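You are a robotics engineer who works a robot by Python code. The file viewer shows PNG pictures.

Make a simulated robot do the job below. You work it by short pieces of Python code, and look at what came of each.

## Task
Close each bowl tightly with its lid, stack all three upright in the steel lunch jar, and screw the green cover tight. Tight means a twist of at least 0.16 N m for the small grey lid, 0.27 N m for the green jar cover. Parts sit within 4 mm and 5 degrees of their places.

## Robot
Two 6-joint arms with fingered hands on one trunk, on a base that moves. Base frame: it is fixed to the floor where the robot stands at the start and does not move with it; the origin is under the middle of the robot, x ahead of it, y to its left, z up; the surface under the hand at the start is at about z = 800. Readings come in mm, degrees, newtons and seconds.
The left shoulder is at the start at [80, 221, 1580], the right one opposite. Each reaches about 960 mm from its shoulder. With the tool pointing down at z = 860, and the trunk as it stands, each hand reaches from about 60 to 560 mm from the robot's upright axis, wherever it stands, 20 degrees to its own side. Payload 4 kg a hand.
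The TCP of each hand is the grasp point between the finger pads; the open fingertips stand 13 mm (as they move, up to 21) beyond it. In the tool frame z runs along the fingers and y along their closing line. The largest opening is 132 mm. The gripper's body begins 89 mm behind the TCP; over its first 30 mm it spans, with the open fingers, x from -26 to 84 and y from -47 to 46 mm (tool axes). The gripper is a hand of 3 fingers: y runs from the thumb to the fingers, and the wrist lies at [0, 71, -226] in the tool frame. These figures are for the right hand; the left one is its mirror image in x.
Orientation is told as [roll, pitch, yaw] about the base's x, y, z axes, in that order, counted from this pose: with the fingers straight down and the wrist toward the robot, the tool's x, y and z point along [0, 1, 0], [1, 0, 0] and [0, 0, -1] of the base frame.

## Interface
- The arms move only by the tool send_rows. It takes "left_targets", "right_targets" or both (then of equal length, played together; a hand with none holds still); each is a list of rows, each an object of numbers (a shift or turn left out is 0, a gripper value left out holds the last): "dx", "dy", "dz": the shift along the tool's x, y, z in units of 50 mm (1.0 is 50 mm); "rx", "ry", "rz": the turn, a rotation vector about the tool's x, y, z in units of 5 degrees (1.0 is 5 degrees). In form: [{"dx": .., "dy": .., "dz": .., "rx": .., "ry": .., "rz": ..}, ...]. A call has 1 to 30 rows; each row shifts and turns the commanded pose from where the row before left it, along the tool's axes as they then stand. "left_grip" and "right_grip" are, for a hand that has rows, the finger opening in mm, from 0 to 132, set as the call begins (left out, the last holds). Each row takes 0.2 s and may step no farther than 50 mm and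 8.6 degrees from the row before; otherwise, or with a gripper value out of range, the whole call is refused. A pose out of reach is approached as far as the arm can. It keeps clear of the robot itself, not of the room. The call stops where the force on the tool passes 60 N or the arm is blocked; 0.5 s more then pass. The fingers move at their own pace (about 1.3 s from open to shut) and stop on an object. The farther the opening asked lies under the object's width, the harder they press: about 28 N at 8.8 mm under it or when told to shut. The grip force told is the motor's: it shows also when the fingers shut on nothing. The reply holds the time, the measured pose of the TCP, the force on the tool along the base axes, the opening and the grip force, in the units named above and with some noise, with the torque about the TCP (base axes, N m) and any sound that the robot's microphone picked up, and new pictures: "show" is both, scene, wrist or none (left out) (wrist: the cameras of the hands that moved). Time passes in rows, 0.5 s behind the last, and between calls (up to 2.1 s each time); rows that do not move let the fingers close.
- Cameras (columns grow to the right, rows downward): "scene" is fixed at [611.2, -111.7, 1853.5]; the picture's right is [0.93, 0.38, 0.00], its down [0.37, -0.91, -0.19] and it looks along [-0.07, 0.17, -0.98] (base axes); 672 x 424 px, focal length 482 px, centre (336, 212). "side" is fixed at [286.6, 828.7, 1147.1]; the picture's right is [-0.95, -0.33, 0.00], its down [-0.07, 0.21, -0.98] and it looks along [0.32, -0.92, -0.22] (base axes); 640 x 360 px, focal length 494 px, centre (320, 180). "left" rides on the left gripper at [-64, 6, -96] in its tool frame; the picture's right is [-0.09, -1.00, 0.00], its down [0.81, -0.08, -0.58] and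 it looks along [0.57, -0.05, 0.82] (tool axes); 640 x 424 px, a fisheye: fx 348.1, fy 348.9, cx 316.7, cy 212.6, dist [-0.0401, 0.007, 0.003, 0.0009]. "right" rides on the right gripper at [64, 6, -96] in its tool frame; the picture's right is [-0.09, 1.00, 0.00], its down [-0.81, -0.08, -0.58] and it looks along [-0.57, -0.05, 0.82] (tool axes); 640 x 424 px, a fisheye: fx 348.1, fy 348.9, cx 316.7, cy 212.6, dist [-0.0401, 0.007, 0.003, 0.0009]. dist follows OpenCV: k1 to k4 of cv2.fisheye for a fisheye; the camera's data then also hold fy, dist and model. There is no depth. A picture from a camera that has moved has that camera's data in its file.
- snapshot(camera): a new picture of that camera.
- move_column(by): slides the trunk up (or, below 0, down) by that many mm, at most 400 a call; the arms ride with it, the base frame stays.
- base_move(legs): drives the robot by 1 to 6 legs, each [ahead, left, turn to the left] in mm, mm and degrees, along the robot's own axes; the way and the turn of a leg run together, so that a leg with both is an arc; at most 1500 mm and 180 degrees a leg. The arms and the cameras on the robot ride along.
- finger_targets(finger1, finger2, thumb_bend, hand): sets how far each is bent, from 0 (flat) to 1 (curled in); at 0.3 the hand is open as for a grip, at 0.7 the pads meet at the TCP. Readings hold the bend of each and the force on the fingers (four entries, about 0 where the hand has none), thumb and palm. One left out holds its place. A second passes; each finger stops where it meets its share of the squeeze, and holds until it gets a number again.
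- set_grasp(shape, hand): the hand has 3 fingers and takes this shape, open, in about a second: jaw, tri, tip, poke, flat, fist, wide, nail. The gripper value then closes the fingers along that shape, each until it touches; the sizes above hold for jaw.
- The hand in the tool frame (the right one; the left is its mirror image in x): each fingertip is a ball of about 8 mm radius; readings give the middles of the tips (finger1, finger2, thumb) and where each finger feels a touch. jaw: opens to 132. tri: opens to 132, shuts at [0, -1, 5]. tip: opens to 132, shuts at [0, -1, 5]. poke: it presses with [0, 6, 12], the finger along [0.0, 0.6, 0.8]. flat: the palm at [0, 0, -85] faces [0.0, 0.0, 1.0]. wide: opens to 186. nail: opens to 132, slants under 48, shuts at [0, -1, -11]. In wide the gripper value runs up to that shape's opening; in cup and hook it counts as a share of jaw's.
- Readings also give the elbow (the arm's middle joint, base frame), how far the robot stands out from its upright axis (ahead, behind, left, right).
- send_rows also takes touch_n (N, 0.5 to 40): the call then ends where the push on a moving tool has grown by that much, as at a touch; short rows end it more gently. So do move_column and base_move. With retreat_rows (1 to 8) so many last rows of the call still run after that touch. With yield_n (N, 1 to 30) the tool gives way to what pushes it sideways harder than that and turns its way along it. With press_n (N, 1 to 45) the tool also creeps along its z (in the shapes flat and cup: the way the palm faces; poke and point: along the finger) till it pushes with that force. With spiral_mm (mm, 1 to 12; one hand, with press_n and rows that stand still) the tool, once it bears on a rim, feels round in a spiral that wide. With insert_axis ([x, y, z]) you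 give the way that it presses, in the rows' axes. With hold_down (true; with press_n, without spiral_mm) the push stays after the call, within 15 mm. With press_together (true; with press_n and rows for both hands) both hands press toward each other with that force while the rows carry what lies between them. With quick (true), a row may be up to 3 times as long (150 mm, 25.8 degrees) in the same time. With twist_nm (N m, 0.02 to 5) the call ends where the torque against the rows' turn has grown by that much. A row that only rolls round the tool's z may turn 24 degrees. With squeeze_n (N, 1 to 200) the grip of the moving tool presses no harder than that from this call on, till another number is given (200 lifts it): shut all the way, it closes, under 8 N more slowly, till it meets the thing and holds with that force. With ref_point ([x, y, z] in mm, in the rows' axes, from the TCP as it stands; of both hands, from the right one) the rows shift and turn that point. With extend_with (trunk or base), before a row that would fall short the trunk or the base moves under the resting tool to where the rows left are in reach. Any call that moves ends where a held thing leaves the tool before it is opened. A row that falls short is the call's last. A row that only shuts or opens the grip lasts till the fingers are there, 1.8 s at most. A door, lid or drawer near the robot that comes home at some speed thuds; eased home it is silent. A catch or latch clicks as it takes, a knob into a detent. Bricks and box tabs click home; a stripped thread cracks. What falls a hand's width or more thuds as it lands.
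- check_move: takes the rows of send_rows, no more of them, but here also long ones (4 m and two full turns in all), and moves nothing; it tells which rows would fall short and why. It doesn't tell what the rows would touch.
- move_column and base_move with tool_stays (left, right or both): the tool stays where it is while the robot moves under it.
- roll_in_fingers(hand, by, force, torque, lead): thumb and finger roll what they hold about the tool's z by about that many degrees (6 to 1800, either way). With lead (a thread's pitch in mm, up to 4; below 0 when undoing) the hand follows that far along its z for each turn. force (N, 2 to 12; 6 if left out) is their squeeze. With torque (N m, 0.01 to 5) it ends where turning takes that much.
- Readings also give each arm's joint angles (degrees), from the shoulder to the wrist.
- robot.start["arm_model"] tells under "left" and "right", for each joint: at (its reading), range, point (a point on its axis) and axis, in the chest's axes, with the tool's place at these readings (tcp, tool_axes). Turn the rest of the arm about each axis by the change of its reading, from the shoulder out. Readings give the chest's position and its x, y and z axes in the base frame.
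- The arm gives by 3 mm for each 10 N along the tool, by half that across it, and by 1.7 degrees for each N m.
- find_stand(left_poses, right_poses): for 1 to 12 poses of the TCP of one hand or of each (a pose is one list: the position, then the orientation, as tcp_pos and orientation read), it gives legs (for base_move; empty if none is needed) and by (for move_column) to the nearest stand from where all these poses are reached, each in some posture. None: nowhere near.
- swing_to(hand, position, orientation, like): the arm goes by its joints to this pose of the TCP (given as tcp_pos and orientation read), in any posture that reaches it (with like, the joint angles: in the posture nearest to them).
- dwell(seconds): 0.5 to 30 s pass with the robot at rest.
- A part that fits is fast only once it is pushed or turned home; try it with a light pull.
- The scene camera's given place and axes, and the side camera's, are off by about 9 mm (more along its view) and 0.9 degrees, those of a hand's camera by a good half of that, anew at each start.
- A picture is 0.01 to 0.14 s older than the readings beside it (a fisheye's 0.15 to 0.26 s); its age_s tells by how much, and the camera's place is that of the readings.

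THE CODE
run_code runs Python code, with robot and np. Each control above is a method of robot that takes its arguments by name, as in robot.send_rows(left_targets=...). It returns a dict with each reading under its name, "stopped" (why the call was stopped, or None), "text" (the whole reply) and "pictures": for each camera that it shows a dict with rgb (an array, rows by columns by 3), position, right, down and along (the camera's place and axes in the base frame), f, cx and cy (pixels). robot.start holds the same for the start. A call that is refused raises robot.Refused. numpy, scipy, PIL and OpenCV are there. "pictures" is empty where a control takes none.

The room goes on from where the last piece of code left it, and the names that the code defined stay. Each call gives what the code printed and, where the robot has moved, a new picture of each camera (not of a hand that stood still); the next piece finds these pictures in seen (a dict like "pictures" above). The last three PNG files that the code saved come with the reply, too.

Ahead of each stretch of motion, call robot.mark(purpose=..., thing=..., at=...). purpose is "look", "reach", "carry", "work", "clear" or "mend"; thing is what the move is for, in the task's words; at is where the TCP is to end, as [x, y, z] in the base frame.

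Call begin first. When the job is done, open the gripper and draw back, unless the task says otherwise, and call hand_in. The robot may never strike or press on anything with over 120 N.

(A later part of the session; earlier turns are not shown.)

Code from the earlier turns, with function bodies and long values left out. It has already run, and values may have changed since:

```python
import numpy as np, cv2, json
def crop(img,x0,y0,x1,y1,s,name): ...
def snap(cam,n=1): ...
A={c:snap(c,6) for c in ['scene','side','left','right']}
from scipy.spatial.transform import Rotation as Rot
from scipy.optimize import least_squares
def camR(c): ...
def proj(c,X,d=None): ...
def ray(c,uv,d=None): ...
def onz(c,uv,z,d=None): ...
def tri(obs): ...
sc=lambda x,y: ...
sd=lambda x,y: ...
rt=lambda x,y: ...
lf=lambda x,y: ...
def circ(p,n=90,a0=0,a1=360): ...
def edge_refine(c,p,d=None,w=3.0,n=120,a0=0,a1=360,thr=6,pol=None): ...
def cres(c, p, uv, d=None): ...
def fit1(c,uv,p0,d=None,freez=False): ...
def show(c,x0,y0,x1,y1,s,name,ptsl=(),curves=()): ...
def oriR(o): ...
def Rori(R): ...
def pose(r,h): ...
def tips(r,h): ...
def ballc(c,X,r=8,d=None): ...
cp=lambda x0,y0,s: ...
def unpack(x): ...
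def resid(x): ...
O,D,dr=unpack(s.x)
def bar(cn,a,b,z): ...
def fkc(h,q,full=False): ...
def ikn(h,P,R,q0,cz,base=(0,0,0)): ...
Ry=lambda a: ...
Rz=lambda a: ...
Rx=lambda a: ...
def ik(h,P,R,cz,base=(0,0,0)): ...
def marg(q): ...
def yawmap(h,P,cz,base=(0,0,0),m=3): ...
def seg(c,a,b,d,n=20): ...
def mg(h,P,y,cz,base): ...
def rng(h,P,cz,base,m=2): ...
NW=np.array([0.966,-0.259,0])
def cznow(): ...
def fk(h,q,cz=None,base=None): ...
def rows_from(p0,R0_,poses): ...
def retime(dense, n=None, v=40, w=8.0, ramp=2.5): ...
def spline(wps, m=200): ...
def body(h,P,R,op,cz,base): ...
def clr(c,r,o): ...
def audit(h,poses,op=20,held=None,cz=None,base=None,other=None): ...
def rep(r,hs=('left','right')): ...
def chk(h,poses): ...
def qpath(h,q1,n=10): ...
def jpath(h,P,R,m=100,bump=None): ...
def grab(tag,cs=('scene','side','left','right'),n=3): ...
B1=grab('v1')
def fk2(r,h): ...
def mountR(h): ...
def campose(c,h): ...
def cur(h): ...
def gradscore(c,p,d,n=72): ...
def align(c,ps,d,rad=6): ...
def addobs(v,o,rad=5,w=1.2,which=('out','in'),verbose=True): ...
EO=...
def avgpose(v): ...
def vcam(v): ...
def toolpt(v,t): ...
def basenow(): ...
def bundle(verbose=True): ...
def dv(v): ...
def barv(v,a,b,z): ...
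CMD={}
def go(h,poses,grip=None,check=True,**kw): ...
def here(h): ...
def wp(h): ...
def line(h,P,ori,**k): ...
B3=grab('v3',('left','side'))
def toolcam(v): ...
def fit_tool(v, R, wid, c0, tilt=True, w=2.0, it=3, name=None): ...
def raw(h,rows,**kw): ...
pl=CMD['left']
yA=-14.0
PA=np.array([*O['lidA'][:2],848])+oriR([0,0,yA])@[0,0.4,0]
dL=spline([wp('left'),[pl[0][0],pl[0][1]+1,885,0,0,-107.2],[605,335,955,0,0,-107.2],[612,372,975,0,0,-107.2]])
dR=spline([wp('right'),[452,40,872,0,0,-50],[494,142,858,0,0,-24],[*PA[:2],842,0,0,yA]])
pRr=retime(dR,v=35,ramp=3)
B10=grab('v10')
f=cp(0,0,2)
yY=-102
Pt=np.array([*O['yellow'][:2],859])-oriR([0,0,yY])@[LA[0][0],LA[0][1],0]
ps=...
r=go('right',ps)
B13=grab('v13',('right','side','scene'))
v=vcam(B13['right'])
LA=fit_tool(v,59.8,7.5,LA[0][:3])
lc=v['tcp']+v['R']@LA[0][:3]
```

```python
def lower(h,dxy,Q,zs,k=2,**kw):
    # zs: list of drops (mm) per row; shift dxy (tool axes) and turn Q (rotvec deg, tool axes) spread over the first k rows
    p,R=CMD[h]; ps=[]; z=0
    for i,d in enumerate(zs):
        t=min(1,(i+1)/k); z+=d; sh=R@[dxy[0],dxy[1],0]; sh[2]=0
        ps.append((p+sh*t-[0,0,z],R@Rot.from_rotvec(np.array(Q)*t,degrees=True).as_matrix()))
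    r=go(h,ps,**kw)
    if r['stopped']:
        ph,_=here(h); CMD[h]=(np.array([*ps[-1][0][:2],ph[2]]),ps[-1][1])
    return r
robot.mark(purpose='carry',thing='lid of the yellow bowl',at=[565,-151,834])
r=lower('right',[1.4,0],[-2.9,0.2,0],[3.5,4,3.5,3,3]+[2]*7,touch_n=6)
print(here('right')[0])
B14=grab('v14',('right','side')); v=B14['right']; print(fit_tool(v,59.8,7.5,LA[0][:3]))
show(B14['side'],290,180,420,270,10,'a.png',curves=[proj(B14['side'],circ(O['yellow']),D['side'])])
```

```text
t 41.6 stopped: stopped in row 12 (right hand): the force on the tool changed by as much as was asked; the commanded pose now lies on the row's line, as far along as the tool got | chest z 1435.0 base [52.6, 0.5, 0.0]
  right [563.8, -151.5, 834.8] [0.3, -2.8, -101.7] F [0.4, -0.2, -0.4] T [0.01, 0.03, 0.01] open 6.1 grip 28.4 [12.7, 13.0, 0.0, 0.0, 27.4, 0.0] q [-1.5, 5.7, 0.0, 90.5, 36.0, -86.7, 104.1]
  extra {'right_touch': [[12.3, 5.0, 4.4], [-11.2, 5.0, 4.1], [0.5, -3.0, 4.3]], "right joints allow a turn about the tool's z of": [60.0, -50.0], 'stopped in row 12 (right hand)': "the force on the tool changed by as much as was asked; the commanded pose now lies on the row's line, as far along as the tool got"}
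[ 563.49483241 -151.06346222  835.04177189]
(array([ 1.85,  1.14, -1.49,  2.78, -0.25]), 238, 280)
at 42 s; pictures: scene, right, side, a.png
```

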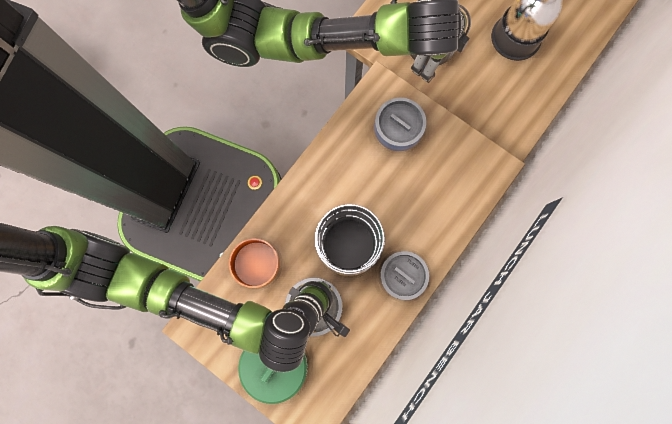

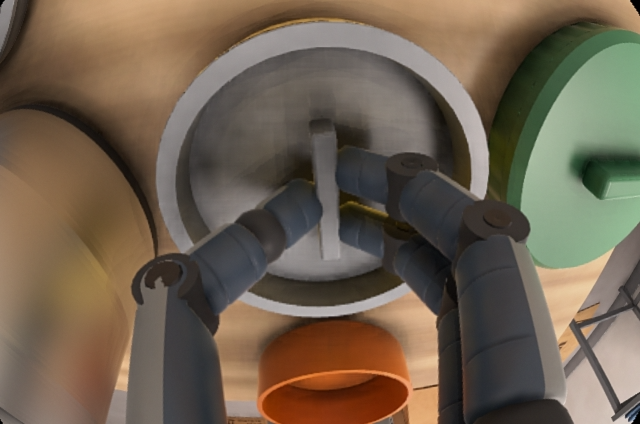

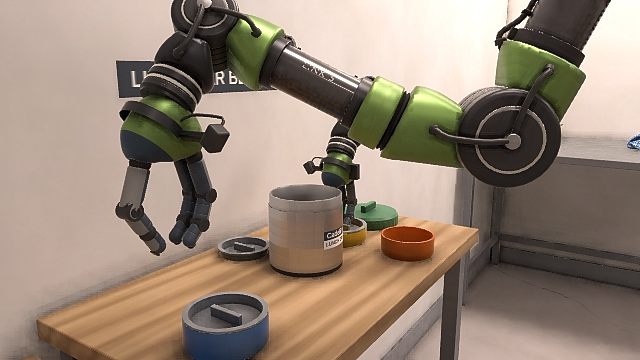

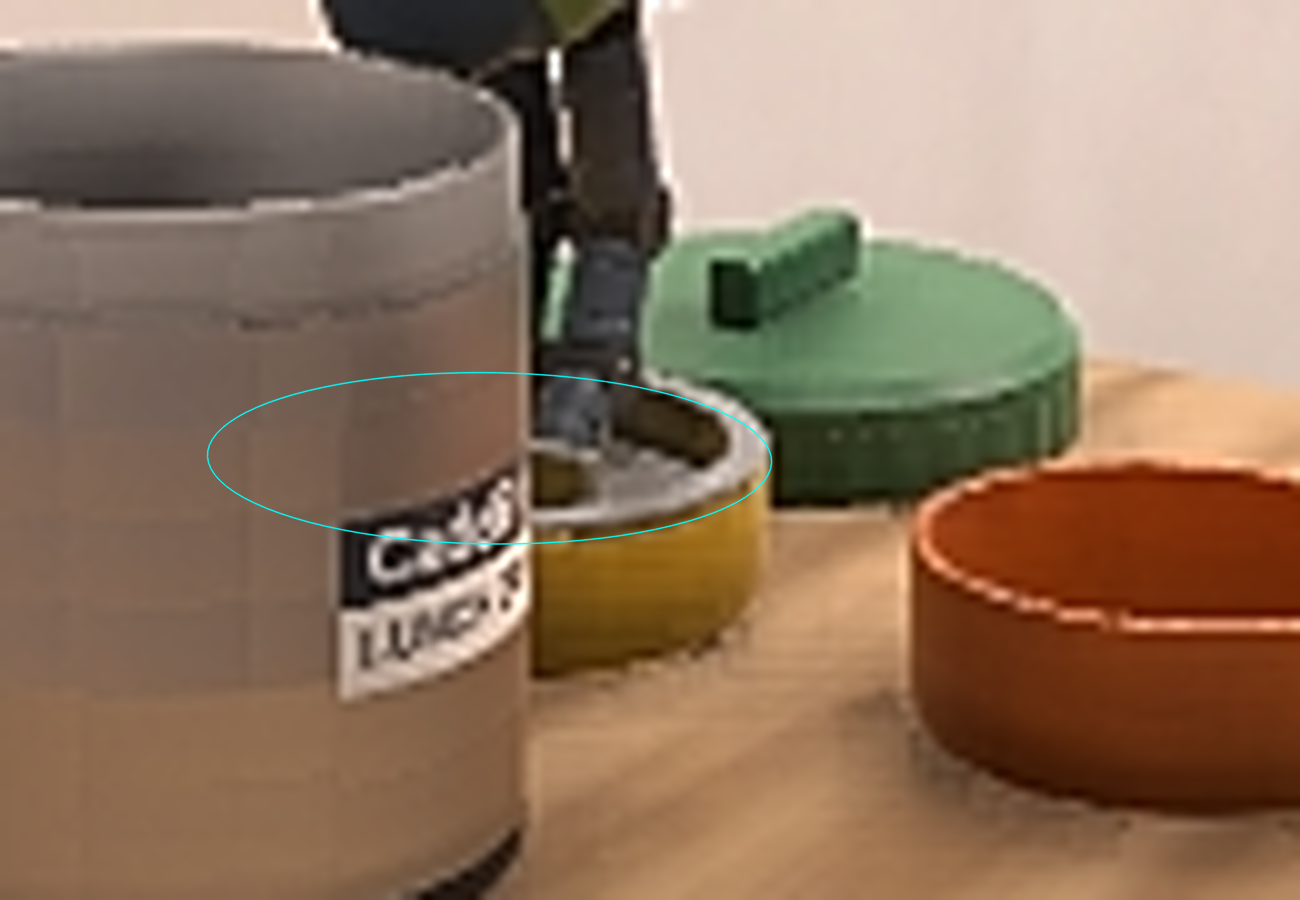

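```python
robot.mark(purpose='work',thing='lid of the yellow bowl',at=[564,-151,833])
ax=(CMD['right'][1].T@[0,0,-1]).round(3).tolist()
r=raw('right',[dict(dz=0)]*6,press_n=30,insert_axis=ax)
B15=grab('v15',('right','side')); print(fit_tool(B15['right'],59.8,7.5,LA[0][:3]),here('right')[0])
if 'snap' in str(r.get('heard')):
    up=lambda d:dict(dx=-ax[0]*d/50,dy=-ax[1]*d/50,dz=-ax[2]*d/50)
    r=raw('right',[up(4),up(5),up(4),up(3),up(0),up(0),up(0)])
    B16=grab('v16',('right','side')); print(fit_tool(B16['right'],59.8,7.5,LA[0][:3]),here('right')[0])
    im=np.concatenate([B15['side']['rgb'][200:260,330:390],B16['side']['rgb'][200:260,330:390]],1); crop(im,0,0,120,60,12,'a.png')
```

```text
t 43.0 stopped: None | chest z 1434.2 base [52.5, 0.5, 0.0]
  right [564.8, -150.2, 832.9] [0.6, -2.9, -101.9] F [-5.3, -0.9, 29.2] T [-0.04, 0.15, -0.05] open 7.3 grip 27.6 [19.8, 24.7, 0.0, 0.0, 38.6, 0.0] q [-1.6, 6.2, 0.0, 89.2, 36.1, -85.9, 103.7]
  extra {'left_mean force': [0.12, 0.13, 0.15], 'right_mean force': [-3.81, -1.29, 19.58], 'right_touch': [[11.9, 6.4, 6.1], [-11.7, 7.8, 7.8], [-0.9, -3.7, 5.6]], "right joints allow a turn about the tool's z of": [60.0, -50.0], 'heard': 'snap'}
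(array([ 1.83,  1.86, -2.3 ,  2.74, -0.42]), 232, 282) [ 564.40627999 -149.40032112  832.8265744 ]
t 44.4 stopped: None | chest z 1435.2 base [52.7, 0.5, 0.0]
  right [564.6, -151.3, 835.5] [0.2, -2.9, -101.8] F [-0.2, -0.1, -1.8] T [-0.01, 0.01, -0.03] open 7.0 grip 27.9 [13.4, 13.2, 0.0, 0.0, 27.4, 0.0] q [-1.5, 5.7, 0.0, 90.8, 36.0, -86.9, 104.2]
  extra {'left_mean force': [0.09, 0.65, -0.11], 'right_mean force': [0.23, -0.22, -0.7], 'right_touch': [[11.7, 5.8, 4.5], [-10.5, 5.8, 4.5], [0.4, -3.0, 3.2]], "right joints allow a turn about the tool's z of": [60.0, -50.0]}
(array([ 1.89,  1.97, -1.64,  4.81, -0.66]), 251, 284) [ 564.41612252 -150.62325446  836.2618511 ]
at 44 s; pictures: scene, side, a.png
```

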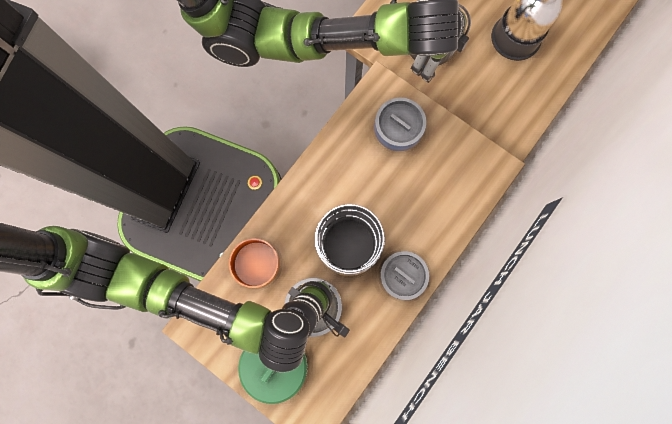

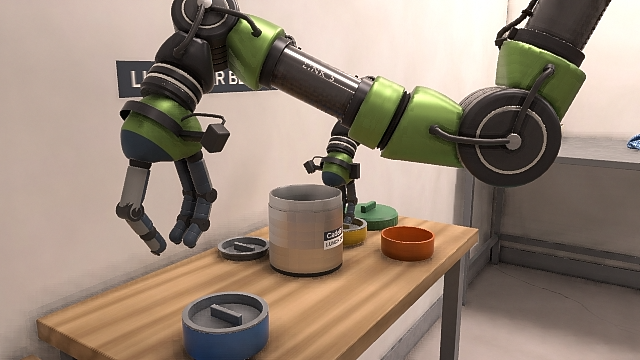

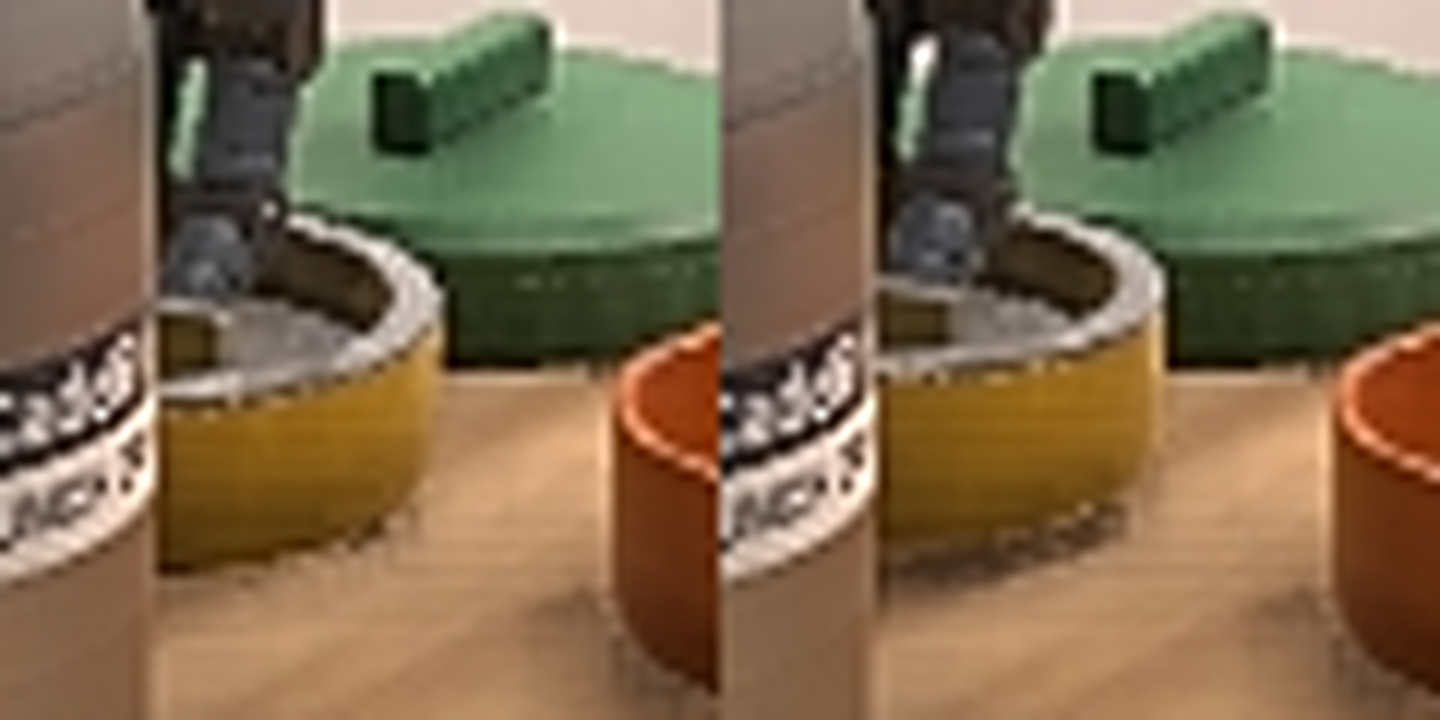

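```python
v=B13['scene']; t=B13['right']
cv=[proj(v,np.array([toolpt(t,[84,-10,-108]),toolpt(t,[84,25,-108])]),D['scene']),proj(v,np.array([toolpt(t,[93,-20,-108]),toolpt(t,[93,35,-108])]),D['scene'])]
show(v,295,290,375,360,12,'a.png',curves=cv)
crop(B1['scene']['rgb'],520,185,580,245,14,'b.png')
crop(B3['side']['rgb'],105,50,290,105,8,'c.png')
```

```text
at 44 s; pictures: a.png, b.png, c.png
```

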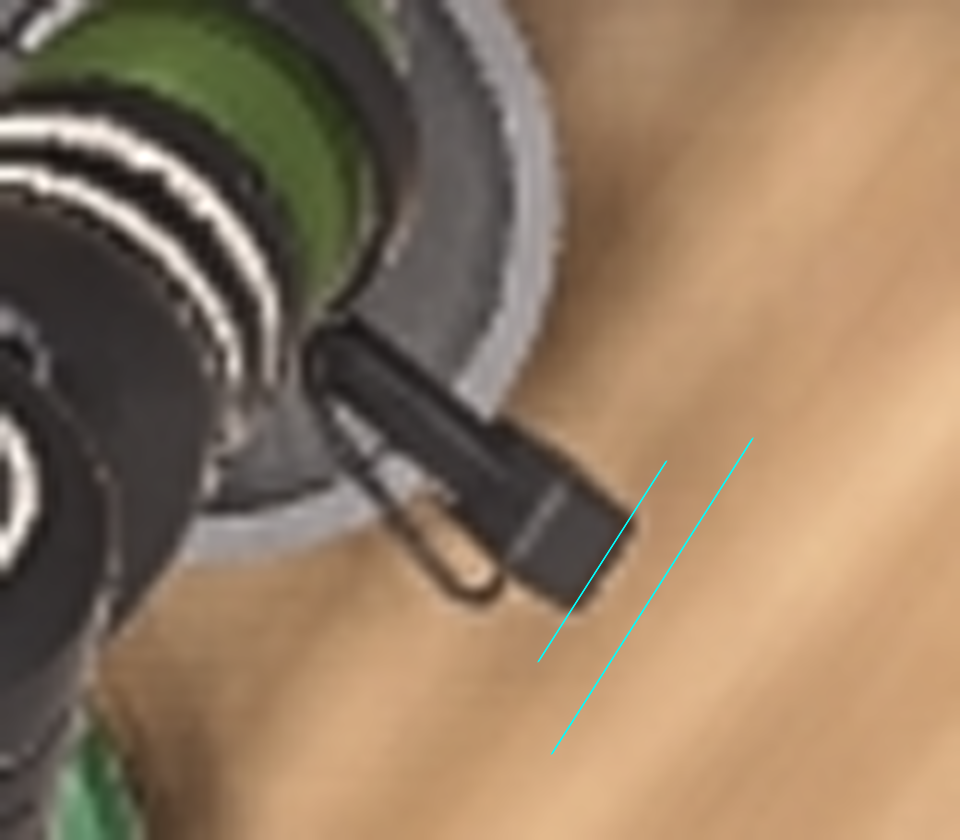

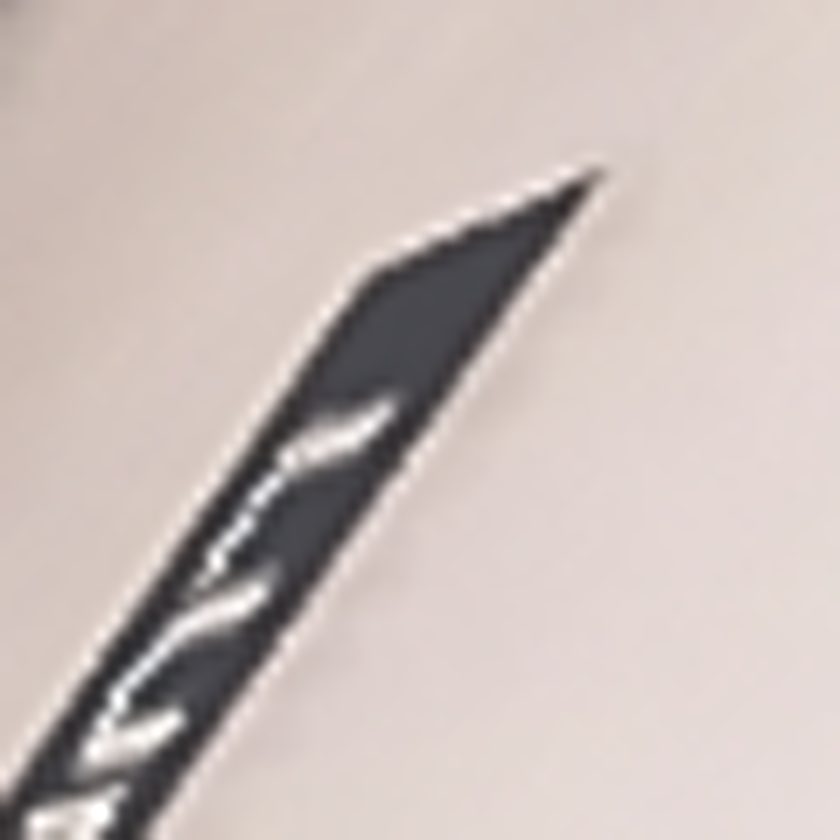

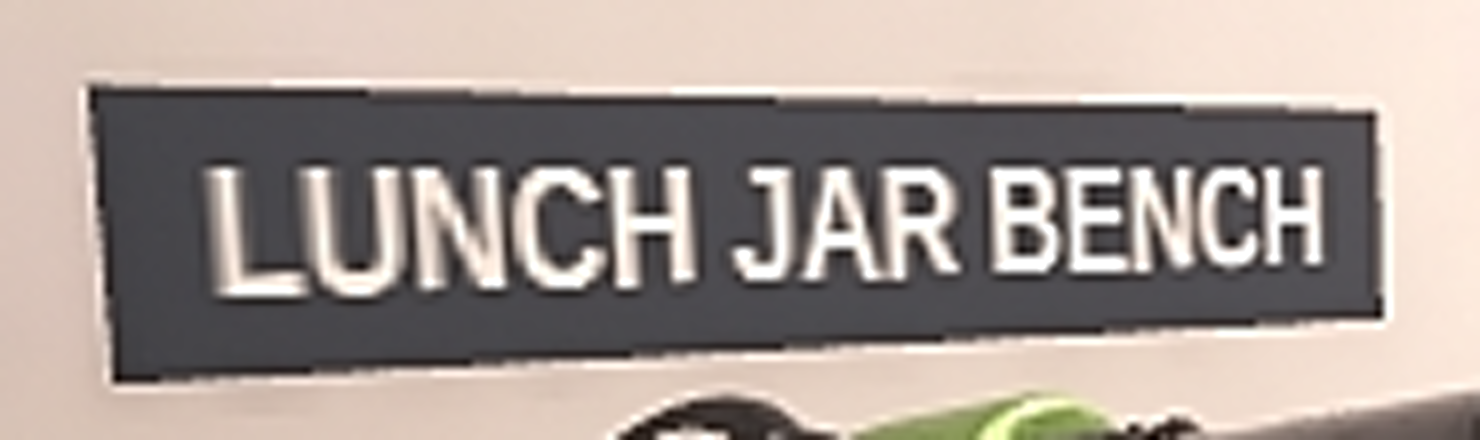

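```python
f1=cp(520,185,14); f2=cp(105,50,8)
Xs=[tri([(B1['scene'],f1(*a),D['scene']),(B3['side'],f2(*b),D['side'])]) for a,b in(((608,166),(88,85)),((372,270),(113,384)))]
for X in Xs: print(X.round(1),round(X@NW,1))
Xe=onz(B1['scene'],[(408.5,423),(394.5,423)],Xs[0][2],D['scene'])[0]; Xe2=onz(B1['scene'],[(394.5,423)],Xs[1][2],D['scene'])[0]; print(Xe,Xe@NW,Xe2,Xe2@NW)
for b,z in(((1376,110),Xs[0][2]),((1384,317),Xs[1][2])):
    o,Dd=ray(B3['side'],[f2(*b)],D['side']); print('ray hits n=796 at',(o+Dd[0]*(796-o@NW)/(Dd[0]@NW)).round(0))
print('lidS n',O['lidS'][:3]@NW)
f=cp(305,195,10); print(barv(A['scene'],f(900,730),f(1097,876),817.4))
f=cp(0,0,3); print(barv(B1['left'],f(373,424),f(393,545),817.4))
```

```text
[ 858.2  140.8 1170.5] 792.6
[ 858.5  141.  1111.1] 792.7
[ 757.96270616 -234.01492797 1170.4756354 ] 792.8018404991992 [ 751.71715397 -252.41124052 1111.05664998] 791.5332820273743
ray hits n=796 at [ 751. -273. 1171.]
ray hits n=796 at [ 750. -275. 1111.]
lidS n 703.1236035972853
(array([722.1, -19.8, 817.4]), 51.8, -15.2)
(array([721.9, -19.3, 817.4]), 50.3, -17.6)
at 44 s; pictures: none, as the robot has not moved
```

```python
WALL=793.
r=raw('right',[dict(dz=1.5/50)]*2)
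CMD['right']=here('right'); pr=CMD['right']
yS=-105.7
RS=oriR([0,0,yS])@Rot.from_rotvec([0,3.5,0],degrees=True).as_matrix(); oS=Rori(RS); print(oS)
PS=np.array([*O['lidS'][:2],845])-1.0*NW
ps=[pr]*2+retime(spline([wp('right'),[pr[0][0]+2,pr[0][1],862,*wp('right')[3:]],[640,-140,878,oS[0],oS[1],-104],[692,-80,874,*oS],[714,-28,860,*oS],[*PS,*oS]]),v=30,ramp=3)
audit('right',ps,17)
robot.mark(purpose='reach',thing='small grey lid',at=[722,-20,817])
r=go('right',ps,grip=17)
B17=grab('v17',('right','side','scene')); v=vcam(B17['right']); print(PS,v['tcp'],Rori(v['R']))
LS=fit_tool(v,52,7.8,[0,0,27],name='a.png'); print(LS)
```

```text
t 45.0 stopped: None | chest z 1435.3 base [52.6, 0.5, 0.0]
  right [564.8, -151.2, 834.5] [0.2, -2.9, -101.8] F [0.7, -0.4, 0.4] T [-0.04, -0.01, 0.02] open 7.0 grip 28.0 [13.4, 13.3, 0.0, 0.1, 27.9, 0.0] q [-1.5, 5.7, 0.0, 90.5, 36.0, -86.6, 104.0]
  extra {'right_touch': [[11.6, 6.0, 3.3], [-10.9, 5.2, 4.4], [0.6, -2.0, 3.0]], "right joints allow a turn about the tool's z of": [60.0, -50.0]}
[   3.5    0.  -105.7]
right 13 rows; margins [28, 28, 27, 24, 26, 28, 31, 34, 38, 41, 44, 37, 33] {'wall': (13, 'cam', 12), 'table': (19, 'tip', 1), 'jar': (22, 'body', 12), 'arm': (265, 'elbow/elbow', 12)}
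t 48.9 stopped: None | chest z 1434.1 base [52.6, 0.5, 0.0]
  right [723.8, -20.9, 842.3] [3.7, -0.4, -105.6] F [0.5, 0.5, -0.8] T [0.0, 0.04, 0.02] open 17.4 grip 0.0 [0.0, 0.0, 0.0, 0.0, 0.0, 0.0] q [-13.8, 33.4, 0.0, 51.0, 36.0, -64.5, 107.8]
  extra {"right joints allow a turn about the tool's z of": [50.0, -40.0]}
[721.52707019 -19.80006485 845.        ] [722.831008   -20.40207953 842.30965006] [   3.6069134    -0.39567381 -105.58783294]
(array([-1.43, -0.96, 26.93,  0.68, -3.68]), 219, 291)
at 49 s; pictures: scene, right, side, a.png
```

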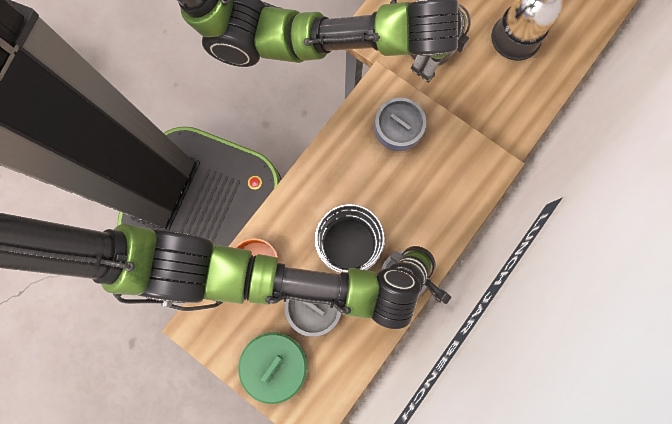

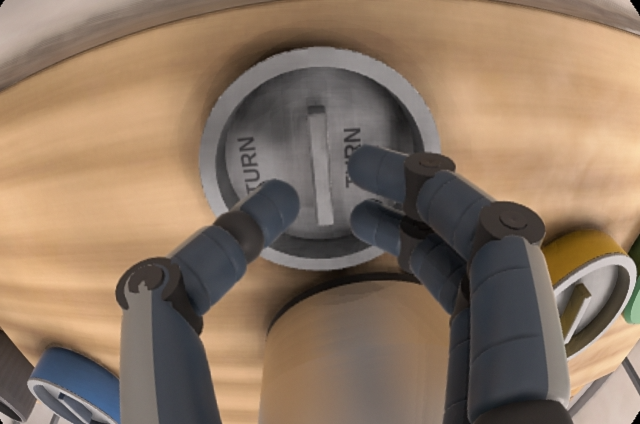

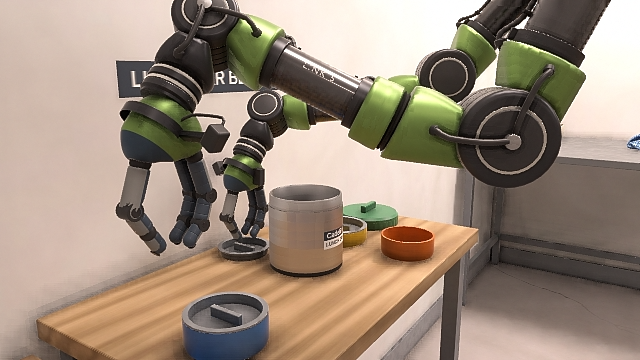

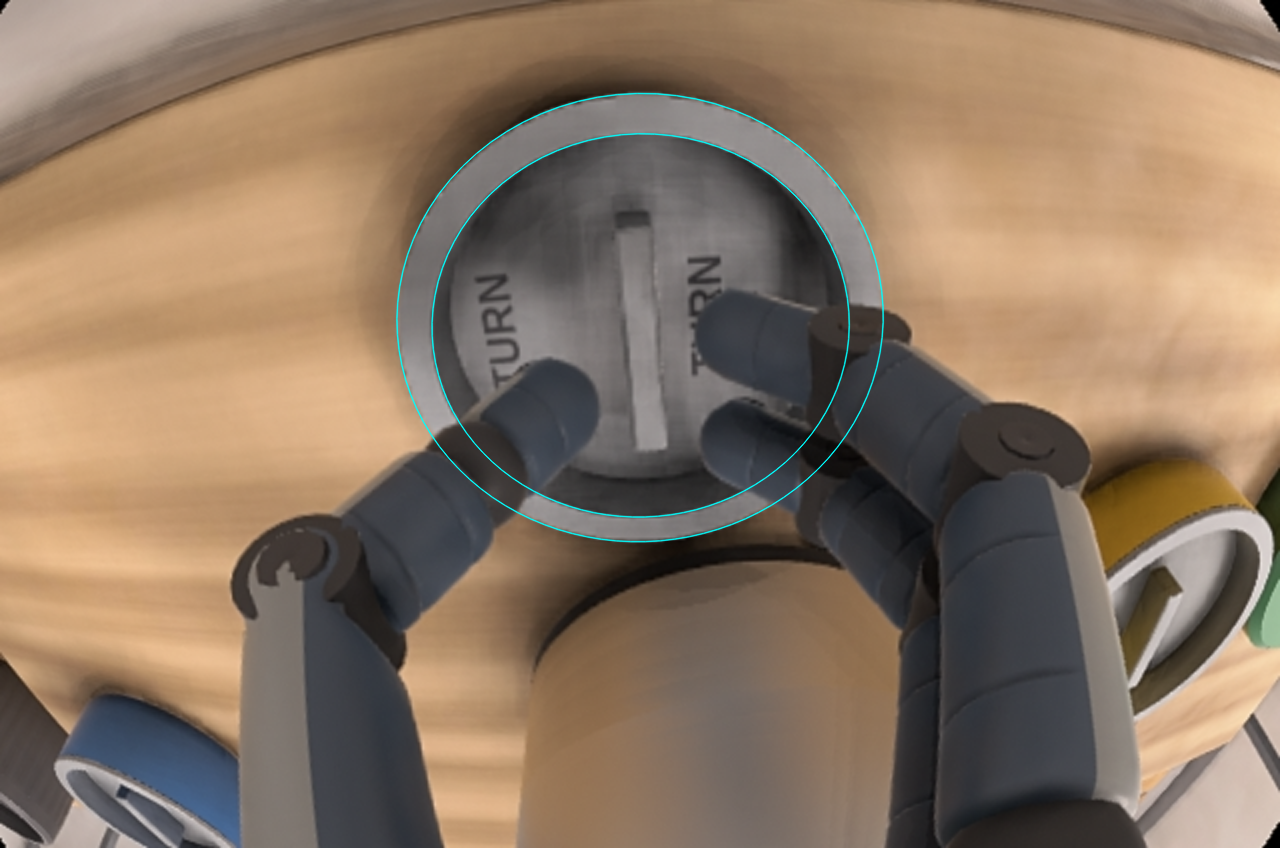

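```python
r=lower('right',[-0.3,-0.8],[0,0,0],[6,7,5,2]+[1.3]*8,touch_n=3)
v=grab('v18',('right',))['right']; LS=fit_tool(v,52,7.8,[0,0,0]); print(LS,here('right')[0])
if r['stopped'] and r.get('right_touch') and abs(LS[0][2])<2.5:
    r=raw('right',[dict(dz=0.0)]*2,grip=0)
    v=grab('v19',('right',))['right']; LS=fit_tool(v,52,7.8,[0,0,0]); print(LS,r['right_fingertips'])
```

```text
t 51.7 stopped: stopped in row 11 (right hand): the force on the tool changed by as much as was asked; the commanded pose now lies on the row's line, as far along as the tool got | chest z 1434.0 base [52.6, 0.5, 0.0]
  right [724.8, -18.8, 817.5] [3.7, -0.4, -105.5] F [0.2, -0.1, 0.8] T [-0.01, 0.05, 0.02] open 17.5 grip 0.0 [0.1, 1.0, 0.1, 0.1, 0.0, 0.1] q [-13.9, 35.5, 0.0, 42.8, 38.0, -59.7, 103.8]
  extra {'right_touch': [None, [-16.3, 16.2, 14.7], None], "right joints allow a turn about the tool's z of": [50.0, -20.0], 'stopped in row 11 (right hand)': "the force on the tool changed by as much as was asked; the commanded pose now lies on the row's line, as far along as the tool got"}
(array([-0.14, -0.21, -0.16, -0.05, -2.76]), 157, 209) [723.88461014 -18.46986552 817.67317938]
t 53.9 stopped: None | chest z 1434.1 base [52.6, 0.5, 0.0]
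  right [721.6, -19.1, 818.3] [3.7, -0.4, -105.6] F [0.5, 1.1, -0.1] T [-0.02, 0.01, 0.0] open 6.3 grip 27.7 [12.7, 13.2, 0.0, 0.1, 26.0, 0.0] q [-13.9, 35.1, 0.0, 43.7, 37.8, -60.0, 104.1]
  extra {'left_mean force': [-0.11, -0.06, 0.1], 'right_mean force': [-0.09, -0.25, 0.85], 'right_touch': [[12.2, 1.1, 4.7], [-10.7, 2.0, 4.7], [-0.1, -6.7, 2.8]], "right joints allow a turn about the tool's z of": [50.0, -20.0]}
(array([ 0.62, -1.88, -0.55,  1.86, -3.61]), 199, 280) [[11.6, 7.2, 4.8], [-12.2, 6.4, 4.9], [0.1, -11.6, 3.0]]
at 54 s; pictures: scene, right, side
```

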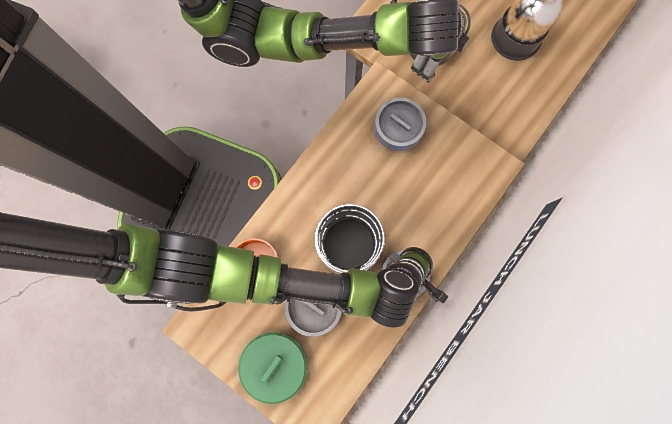

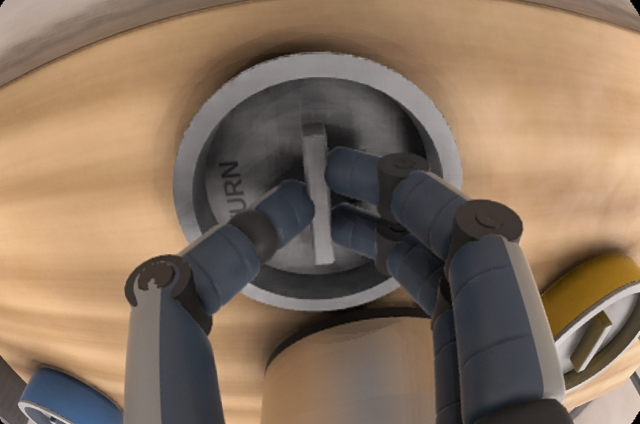

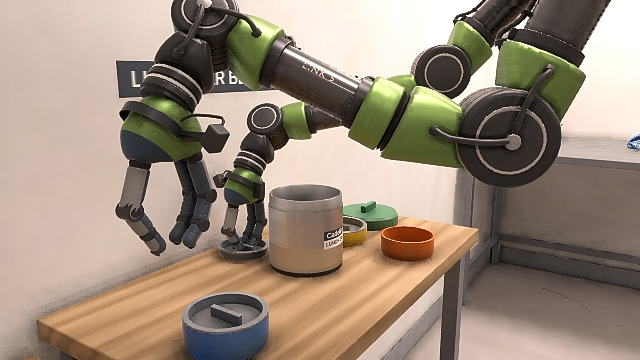

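```python
robot.mark(purpose='carry',thing='small grey lid',at=[722,-19,965])
r=rep(robot.move_column(by=147))
B20=grab('v20'); v=vcam(B20['right']); vcam(B20['left']); print(v['tcp'],Rori(v['R']))
LS=fit_tool(v,52,7.8,LS[0][:3],name='a.png'); print(LS,r['right_fingertips'])
```

```text
t 56.1 stopped: None | chest z 1581.7 base [52.6, 0.5, 0.0]
  left [609.4, 373.4, 1117.9] [-0.3, -0.3, -107.1] F [-0.6, -0.4, 0.5] T [0.0, -0.01, -0.02] open 17.6 grip 0.1 [0.1, 0.0, 0.0, 0.0, 0.0, 0.0] q [10.4, 16.1, 0.0, 99.5, -34.8, -93.7, -126.8]
  right [722.7, -20.3, 964.1] [3.7, -0.4, -105.5] F [0.5, -0.9, -0.3] T [-0.04, 0.01, -0.06] open 6.3 grip 28.0 [12.8, 13.6, 0.0, 0.0, 26.6, 0.0] q [-13.8, 34.9, 0.0, 43.7, 37.9, -60.0, 104.0]
  extra {'right_touch': [[11.8, 1.3, 4.3], [-11.1, 2.3, 4.5], [0.0, -5.9, 3.2]]}
[722.3983627  -19.24445796 964.05839628] [   3.60650558   -0.41378958 -105.47242802]
(array([-0.39, -2.81,  1.  ,  3.55, -4.34]), 155, 199) [[11.5, 8.2, 4.2], [-12.2, 6.4, 4.9], [0.1, -11.6, 3.0]]
at 56 s; pictures: scene, right, left, side, a.png
```

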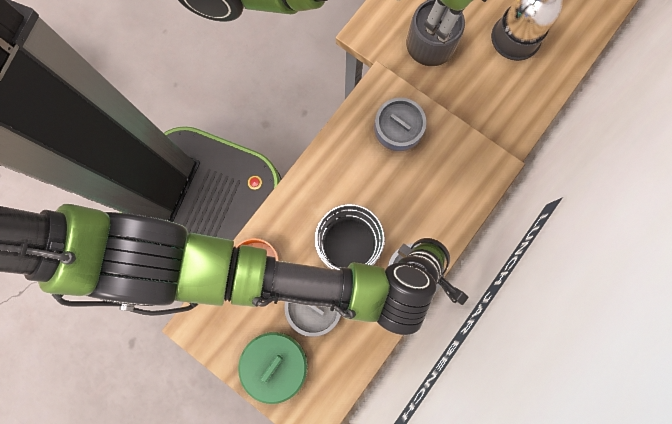

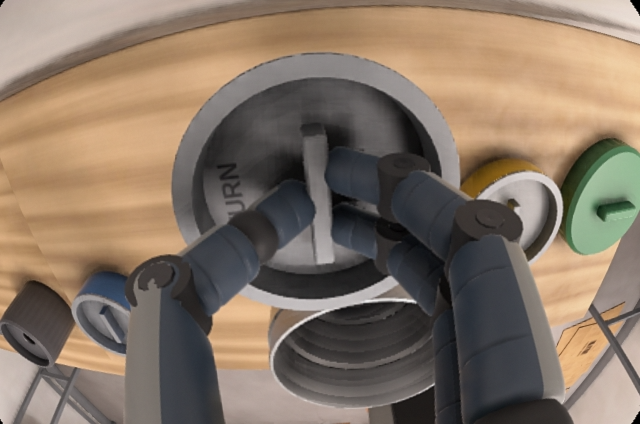

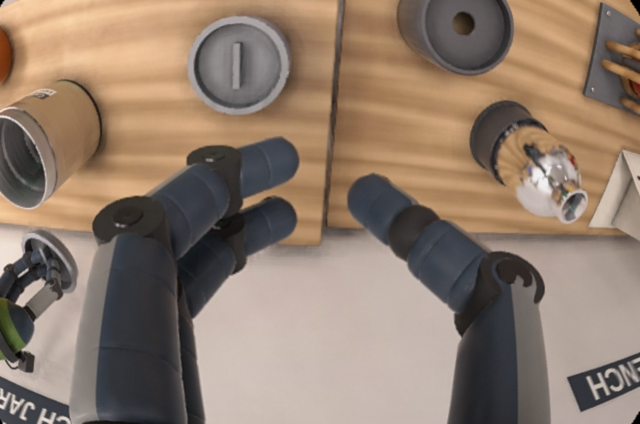

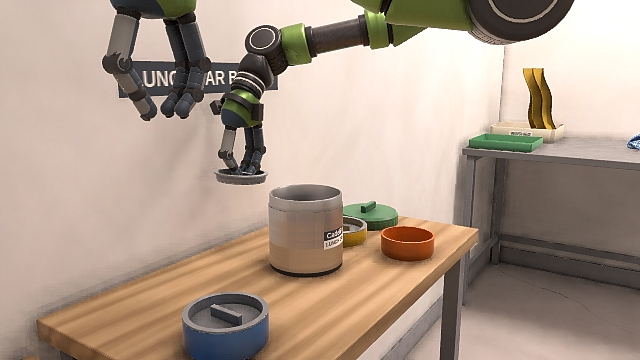

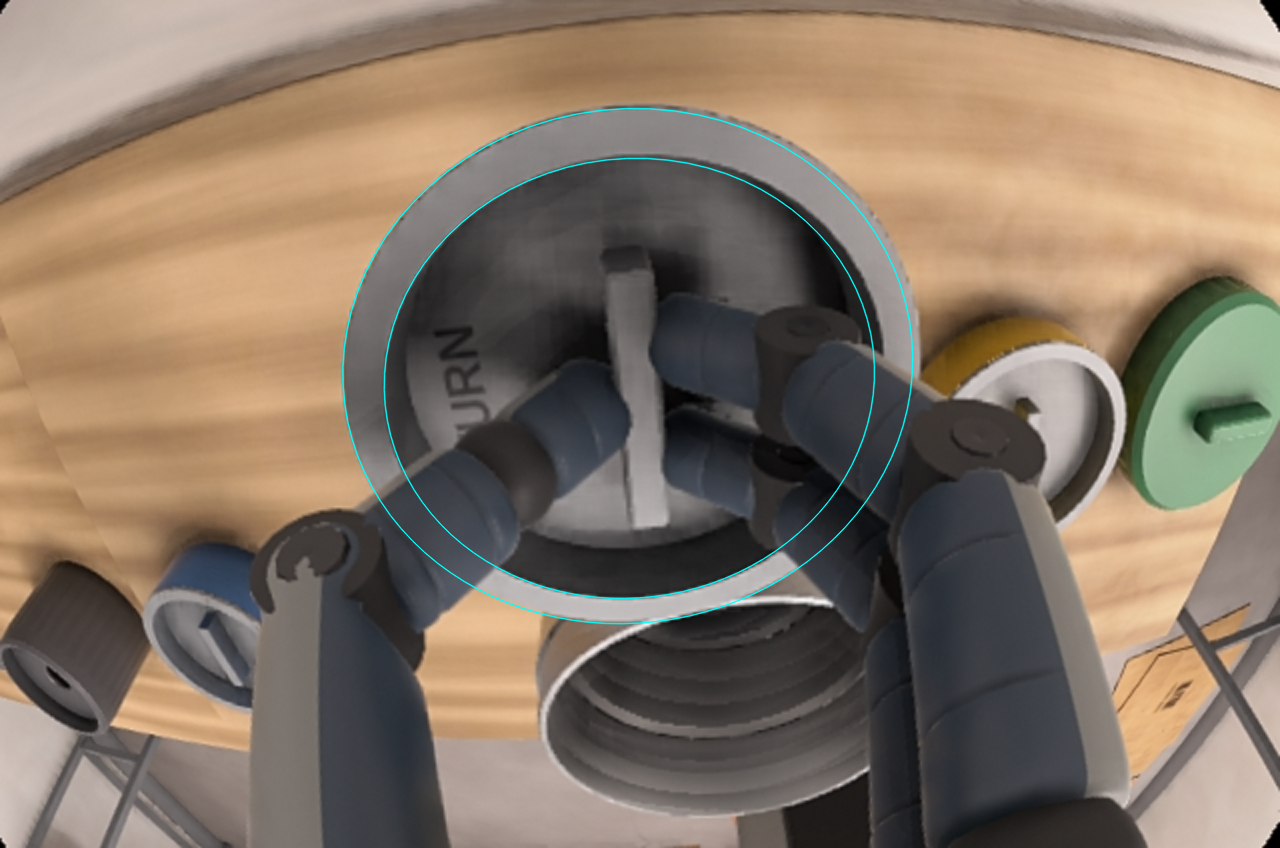

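```python
def fit_tool(v,R,wid,c0,name=None,starts=((0,0),(3,0),(0,-3),(3,-3)),w=2.0):
    q=toolcam(v); d=D[v['cam']]
    def cam(x):
        Q=Rot.from_rotvec([x[3],x[4],0],degrees=True).as_matrix(); c=dict(q)
        c.update(position=Q.T@(q['position']-x[:3]),right=Q.T@q['right'],down=Q.T@q['down'],along=Q.T@q['along']); return c
    rs=[R]+([R-wid] if wid else []); best=None
    for st in starts:
        x=np.r_[c0[:3],st].astype(float)
        sh=align(cam(x),[np.array([0,0,0,r]) for r in rs],d,3); x[:2]+=sh[:2]
        for ww,fs in((6,1.5),(4,.8),(w,.4)):
            es=[edge_refine(cam(x),np.array([0,0,0,r]),d,w=ww,n=150,thr=8) for r in rs]
            fn=lambda y:np.r_[np.concatenate([cres(cam(y),np.array([0,0,0,r]),e,d) for r,e in zip(rs,es)]),y[3:]/20]
            s=least_squares(fn,x,loss='cauchy',f_scale=fs,max_nfev=25); x=s.x
        good=int((np.abs(s.fun)<0.6).sum())
        if best is None or good>best[1]: best=(x.round(2),good,len(s.fun))
    if name: show(v,0,0,640,424,2,name,curves=[proj(cam(best[0]),circ([0,0,0,r]),d) for r in rs])
    return best
LS=fit_tool(B20['right'],52,7.8,[0.5,-2,-0.5],name='a.png'); print(LS)
addobs(B20['right'],'jar',rad=4,w=1.2); addobs(B20['right'],'green',rad=4,w=1.2); addobs(B20['left'],'jar',rad=4,w=0.9)
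addobs(B17['right'],'lidS',rad=3,w=2); addobs(vcam(B13['right']),'orange',rad=3,w=1.3); addobs(B13['right'],'green',rad=4,w=1.5)
bundle()
show(B20['right'],250,130,640,424,3,'b.png',[e for v,o,k,e in EO if v is B20['right']])
```

```text
(array([ 0.56, -1.55, -0.67,  4.41, -3.04]), 171, 229)
v20 right jar  out:36 [584.2  -0.9 939.1  64.8] in:72 [583.5  -1.  939.1  63.2]
v20 right green  out:85 [ 533.2 -299.9  829.3   66.3]
v20 left jar  out:31 [584.7  -3.2 939.1  64.2] in:72 [585.   -5.4 939.1  62.6]
v17 right lidS  out:44 [724.2 -20.  817.5  51.1] in:70 [724.  -20.  817.5  43.7]
v13 right orange  out:105 [ 416.9 -115.   840.8   51.7] in:97 [ 417.1 -115.   840.8   48.3]
v13 right green  out:65 [ 535.7 -297.4  829.3   65.4]
blue [596.1 289.7 844.3  56.1   3.5] [0.5 0.5 0.7]
green [ 533.9 -299.5  828.4   66.1    0. ] [0.7 0.8 0.9]
jar [586.1  -2.2 939.4  64.7   2.3] [0.4 0.5 0.6]
lidA [509.9 174.1 817.2  59.8   7.4] [0.5 0.4 0.6]
lidB [733.2 203.7 817.2  55.9   7.5] [0.4 0.4 0.6]
lidS [722.7 -19.9 817.1  51.9   7.7] [0.4 0.4 0.7]
orange [ 414.7 -115.4  840.5   51.9    3.3] [0.6 0.6 0.7]
yellow [ 565.1 -152.9  832.6   60.1    3.5] [0.5 0.5 0.9]
scene [ 0.79 -8.52 -7.03 -1.2  -0.48  0.47]
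side [-2.57 -8.74  8.86  0.24  1.05  0.22]
left [-1.95  1.46  0.36  0.28  0.13  0.53]
right [-3.69  0.16 -4.49  0.27  0.62  0.17]
v0 left shift [ 0.2 -0.   0. ] [ 0.02 -0.03  0.  ]
v0 right shift [ 0.1 -0.2 -0.3] [0.02 0.07 0.01]
v1 left shift [ 0.5  0.9 -0.1] [0.01 0.06 0.09]
v1 right shift [0.8 0.2 0.2] [0.06 0.02 0.04]
v2 left shift [-0.6  0.   0.3] [ 0.02 -0.02 -0.03]
v2 right shift [ 0.7 -1.2 -0.6] [ 0.    0.01 -0.05]
v3 left shift [-1.7 -0.4 -0.9] [ 0.01 -0.03 -0.01]
v10 right shift [-0.8  0.5  0. ] [-0.   -0.   -0.04]
v13 right shift [-0.6 -0.3  0.5] [0.   0.02 0.02]
v17 right shift [-0.3  0.1  1.1] [-0.01  0.01  0.01]
v20 left shift [ 0.3  0.3 -0.3] [-0.01  0.05 -0.01]
v20 right shift [ 0.3 -0.5 -1.4] [-0.01 -0.05  0.03]
cost 99.3
at 56 s; pictures: a.png, b.png
```

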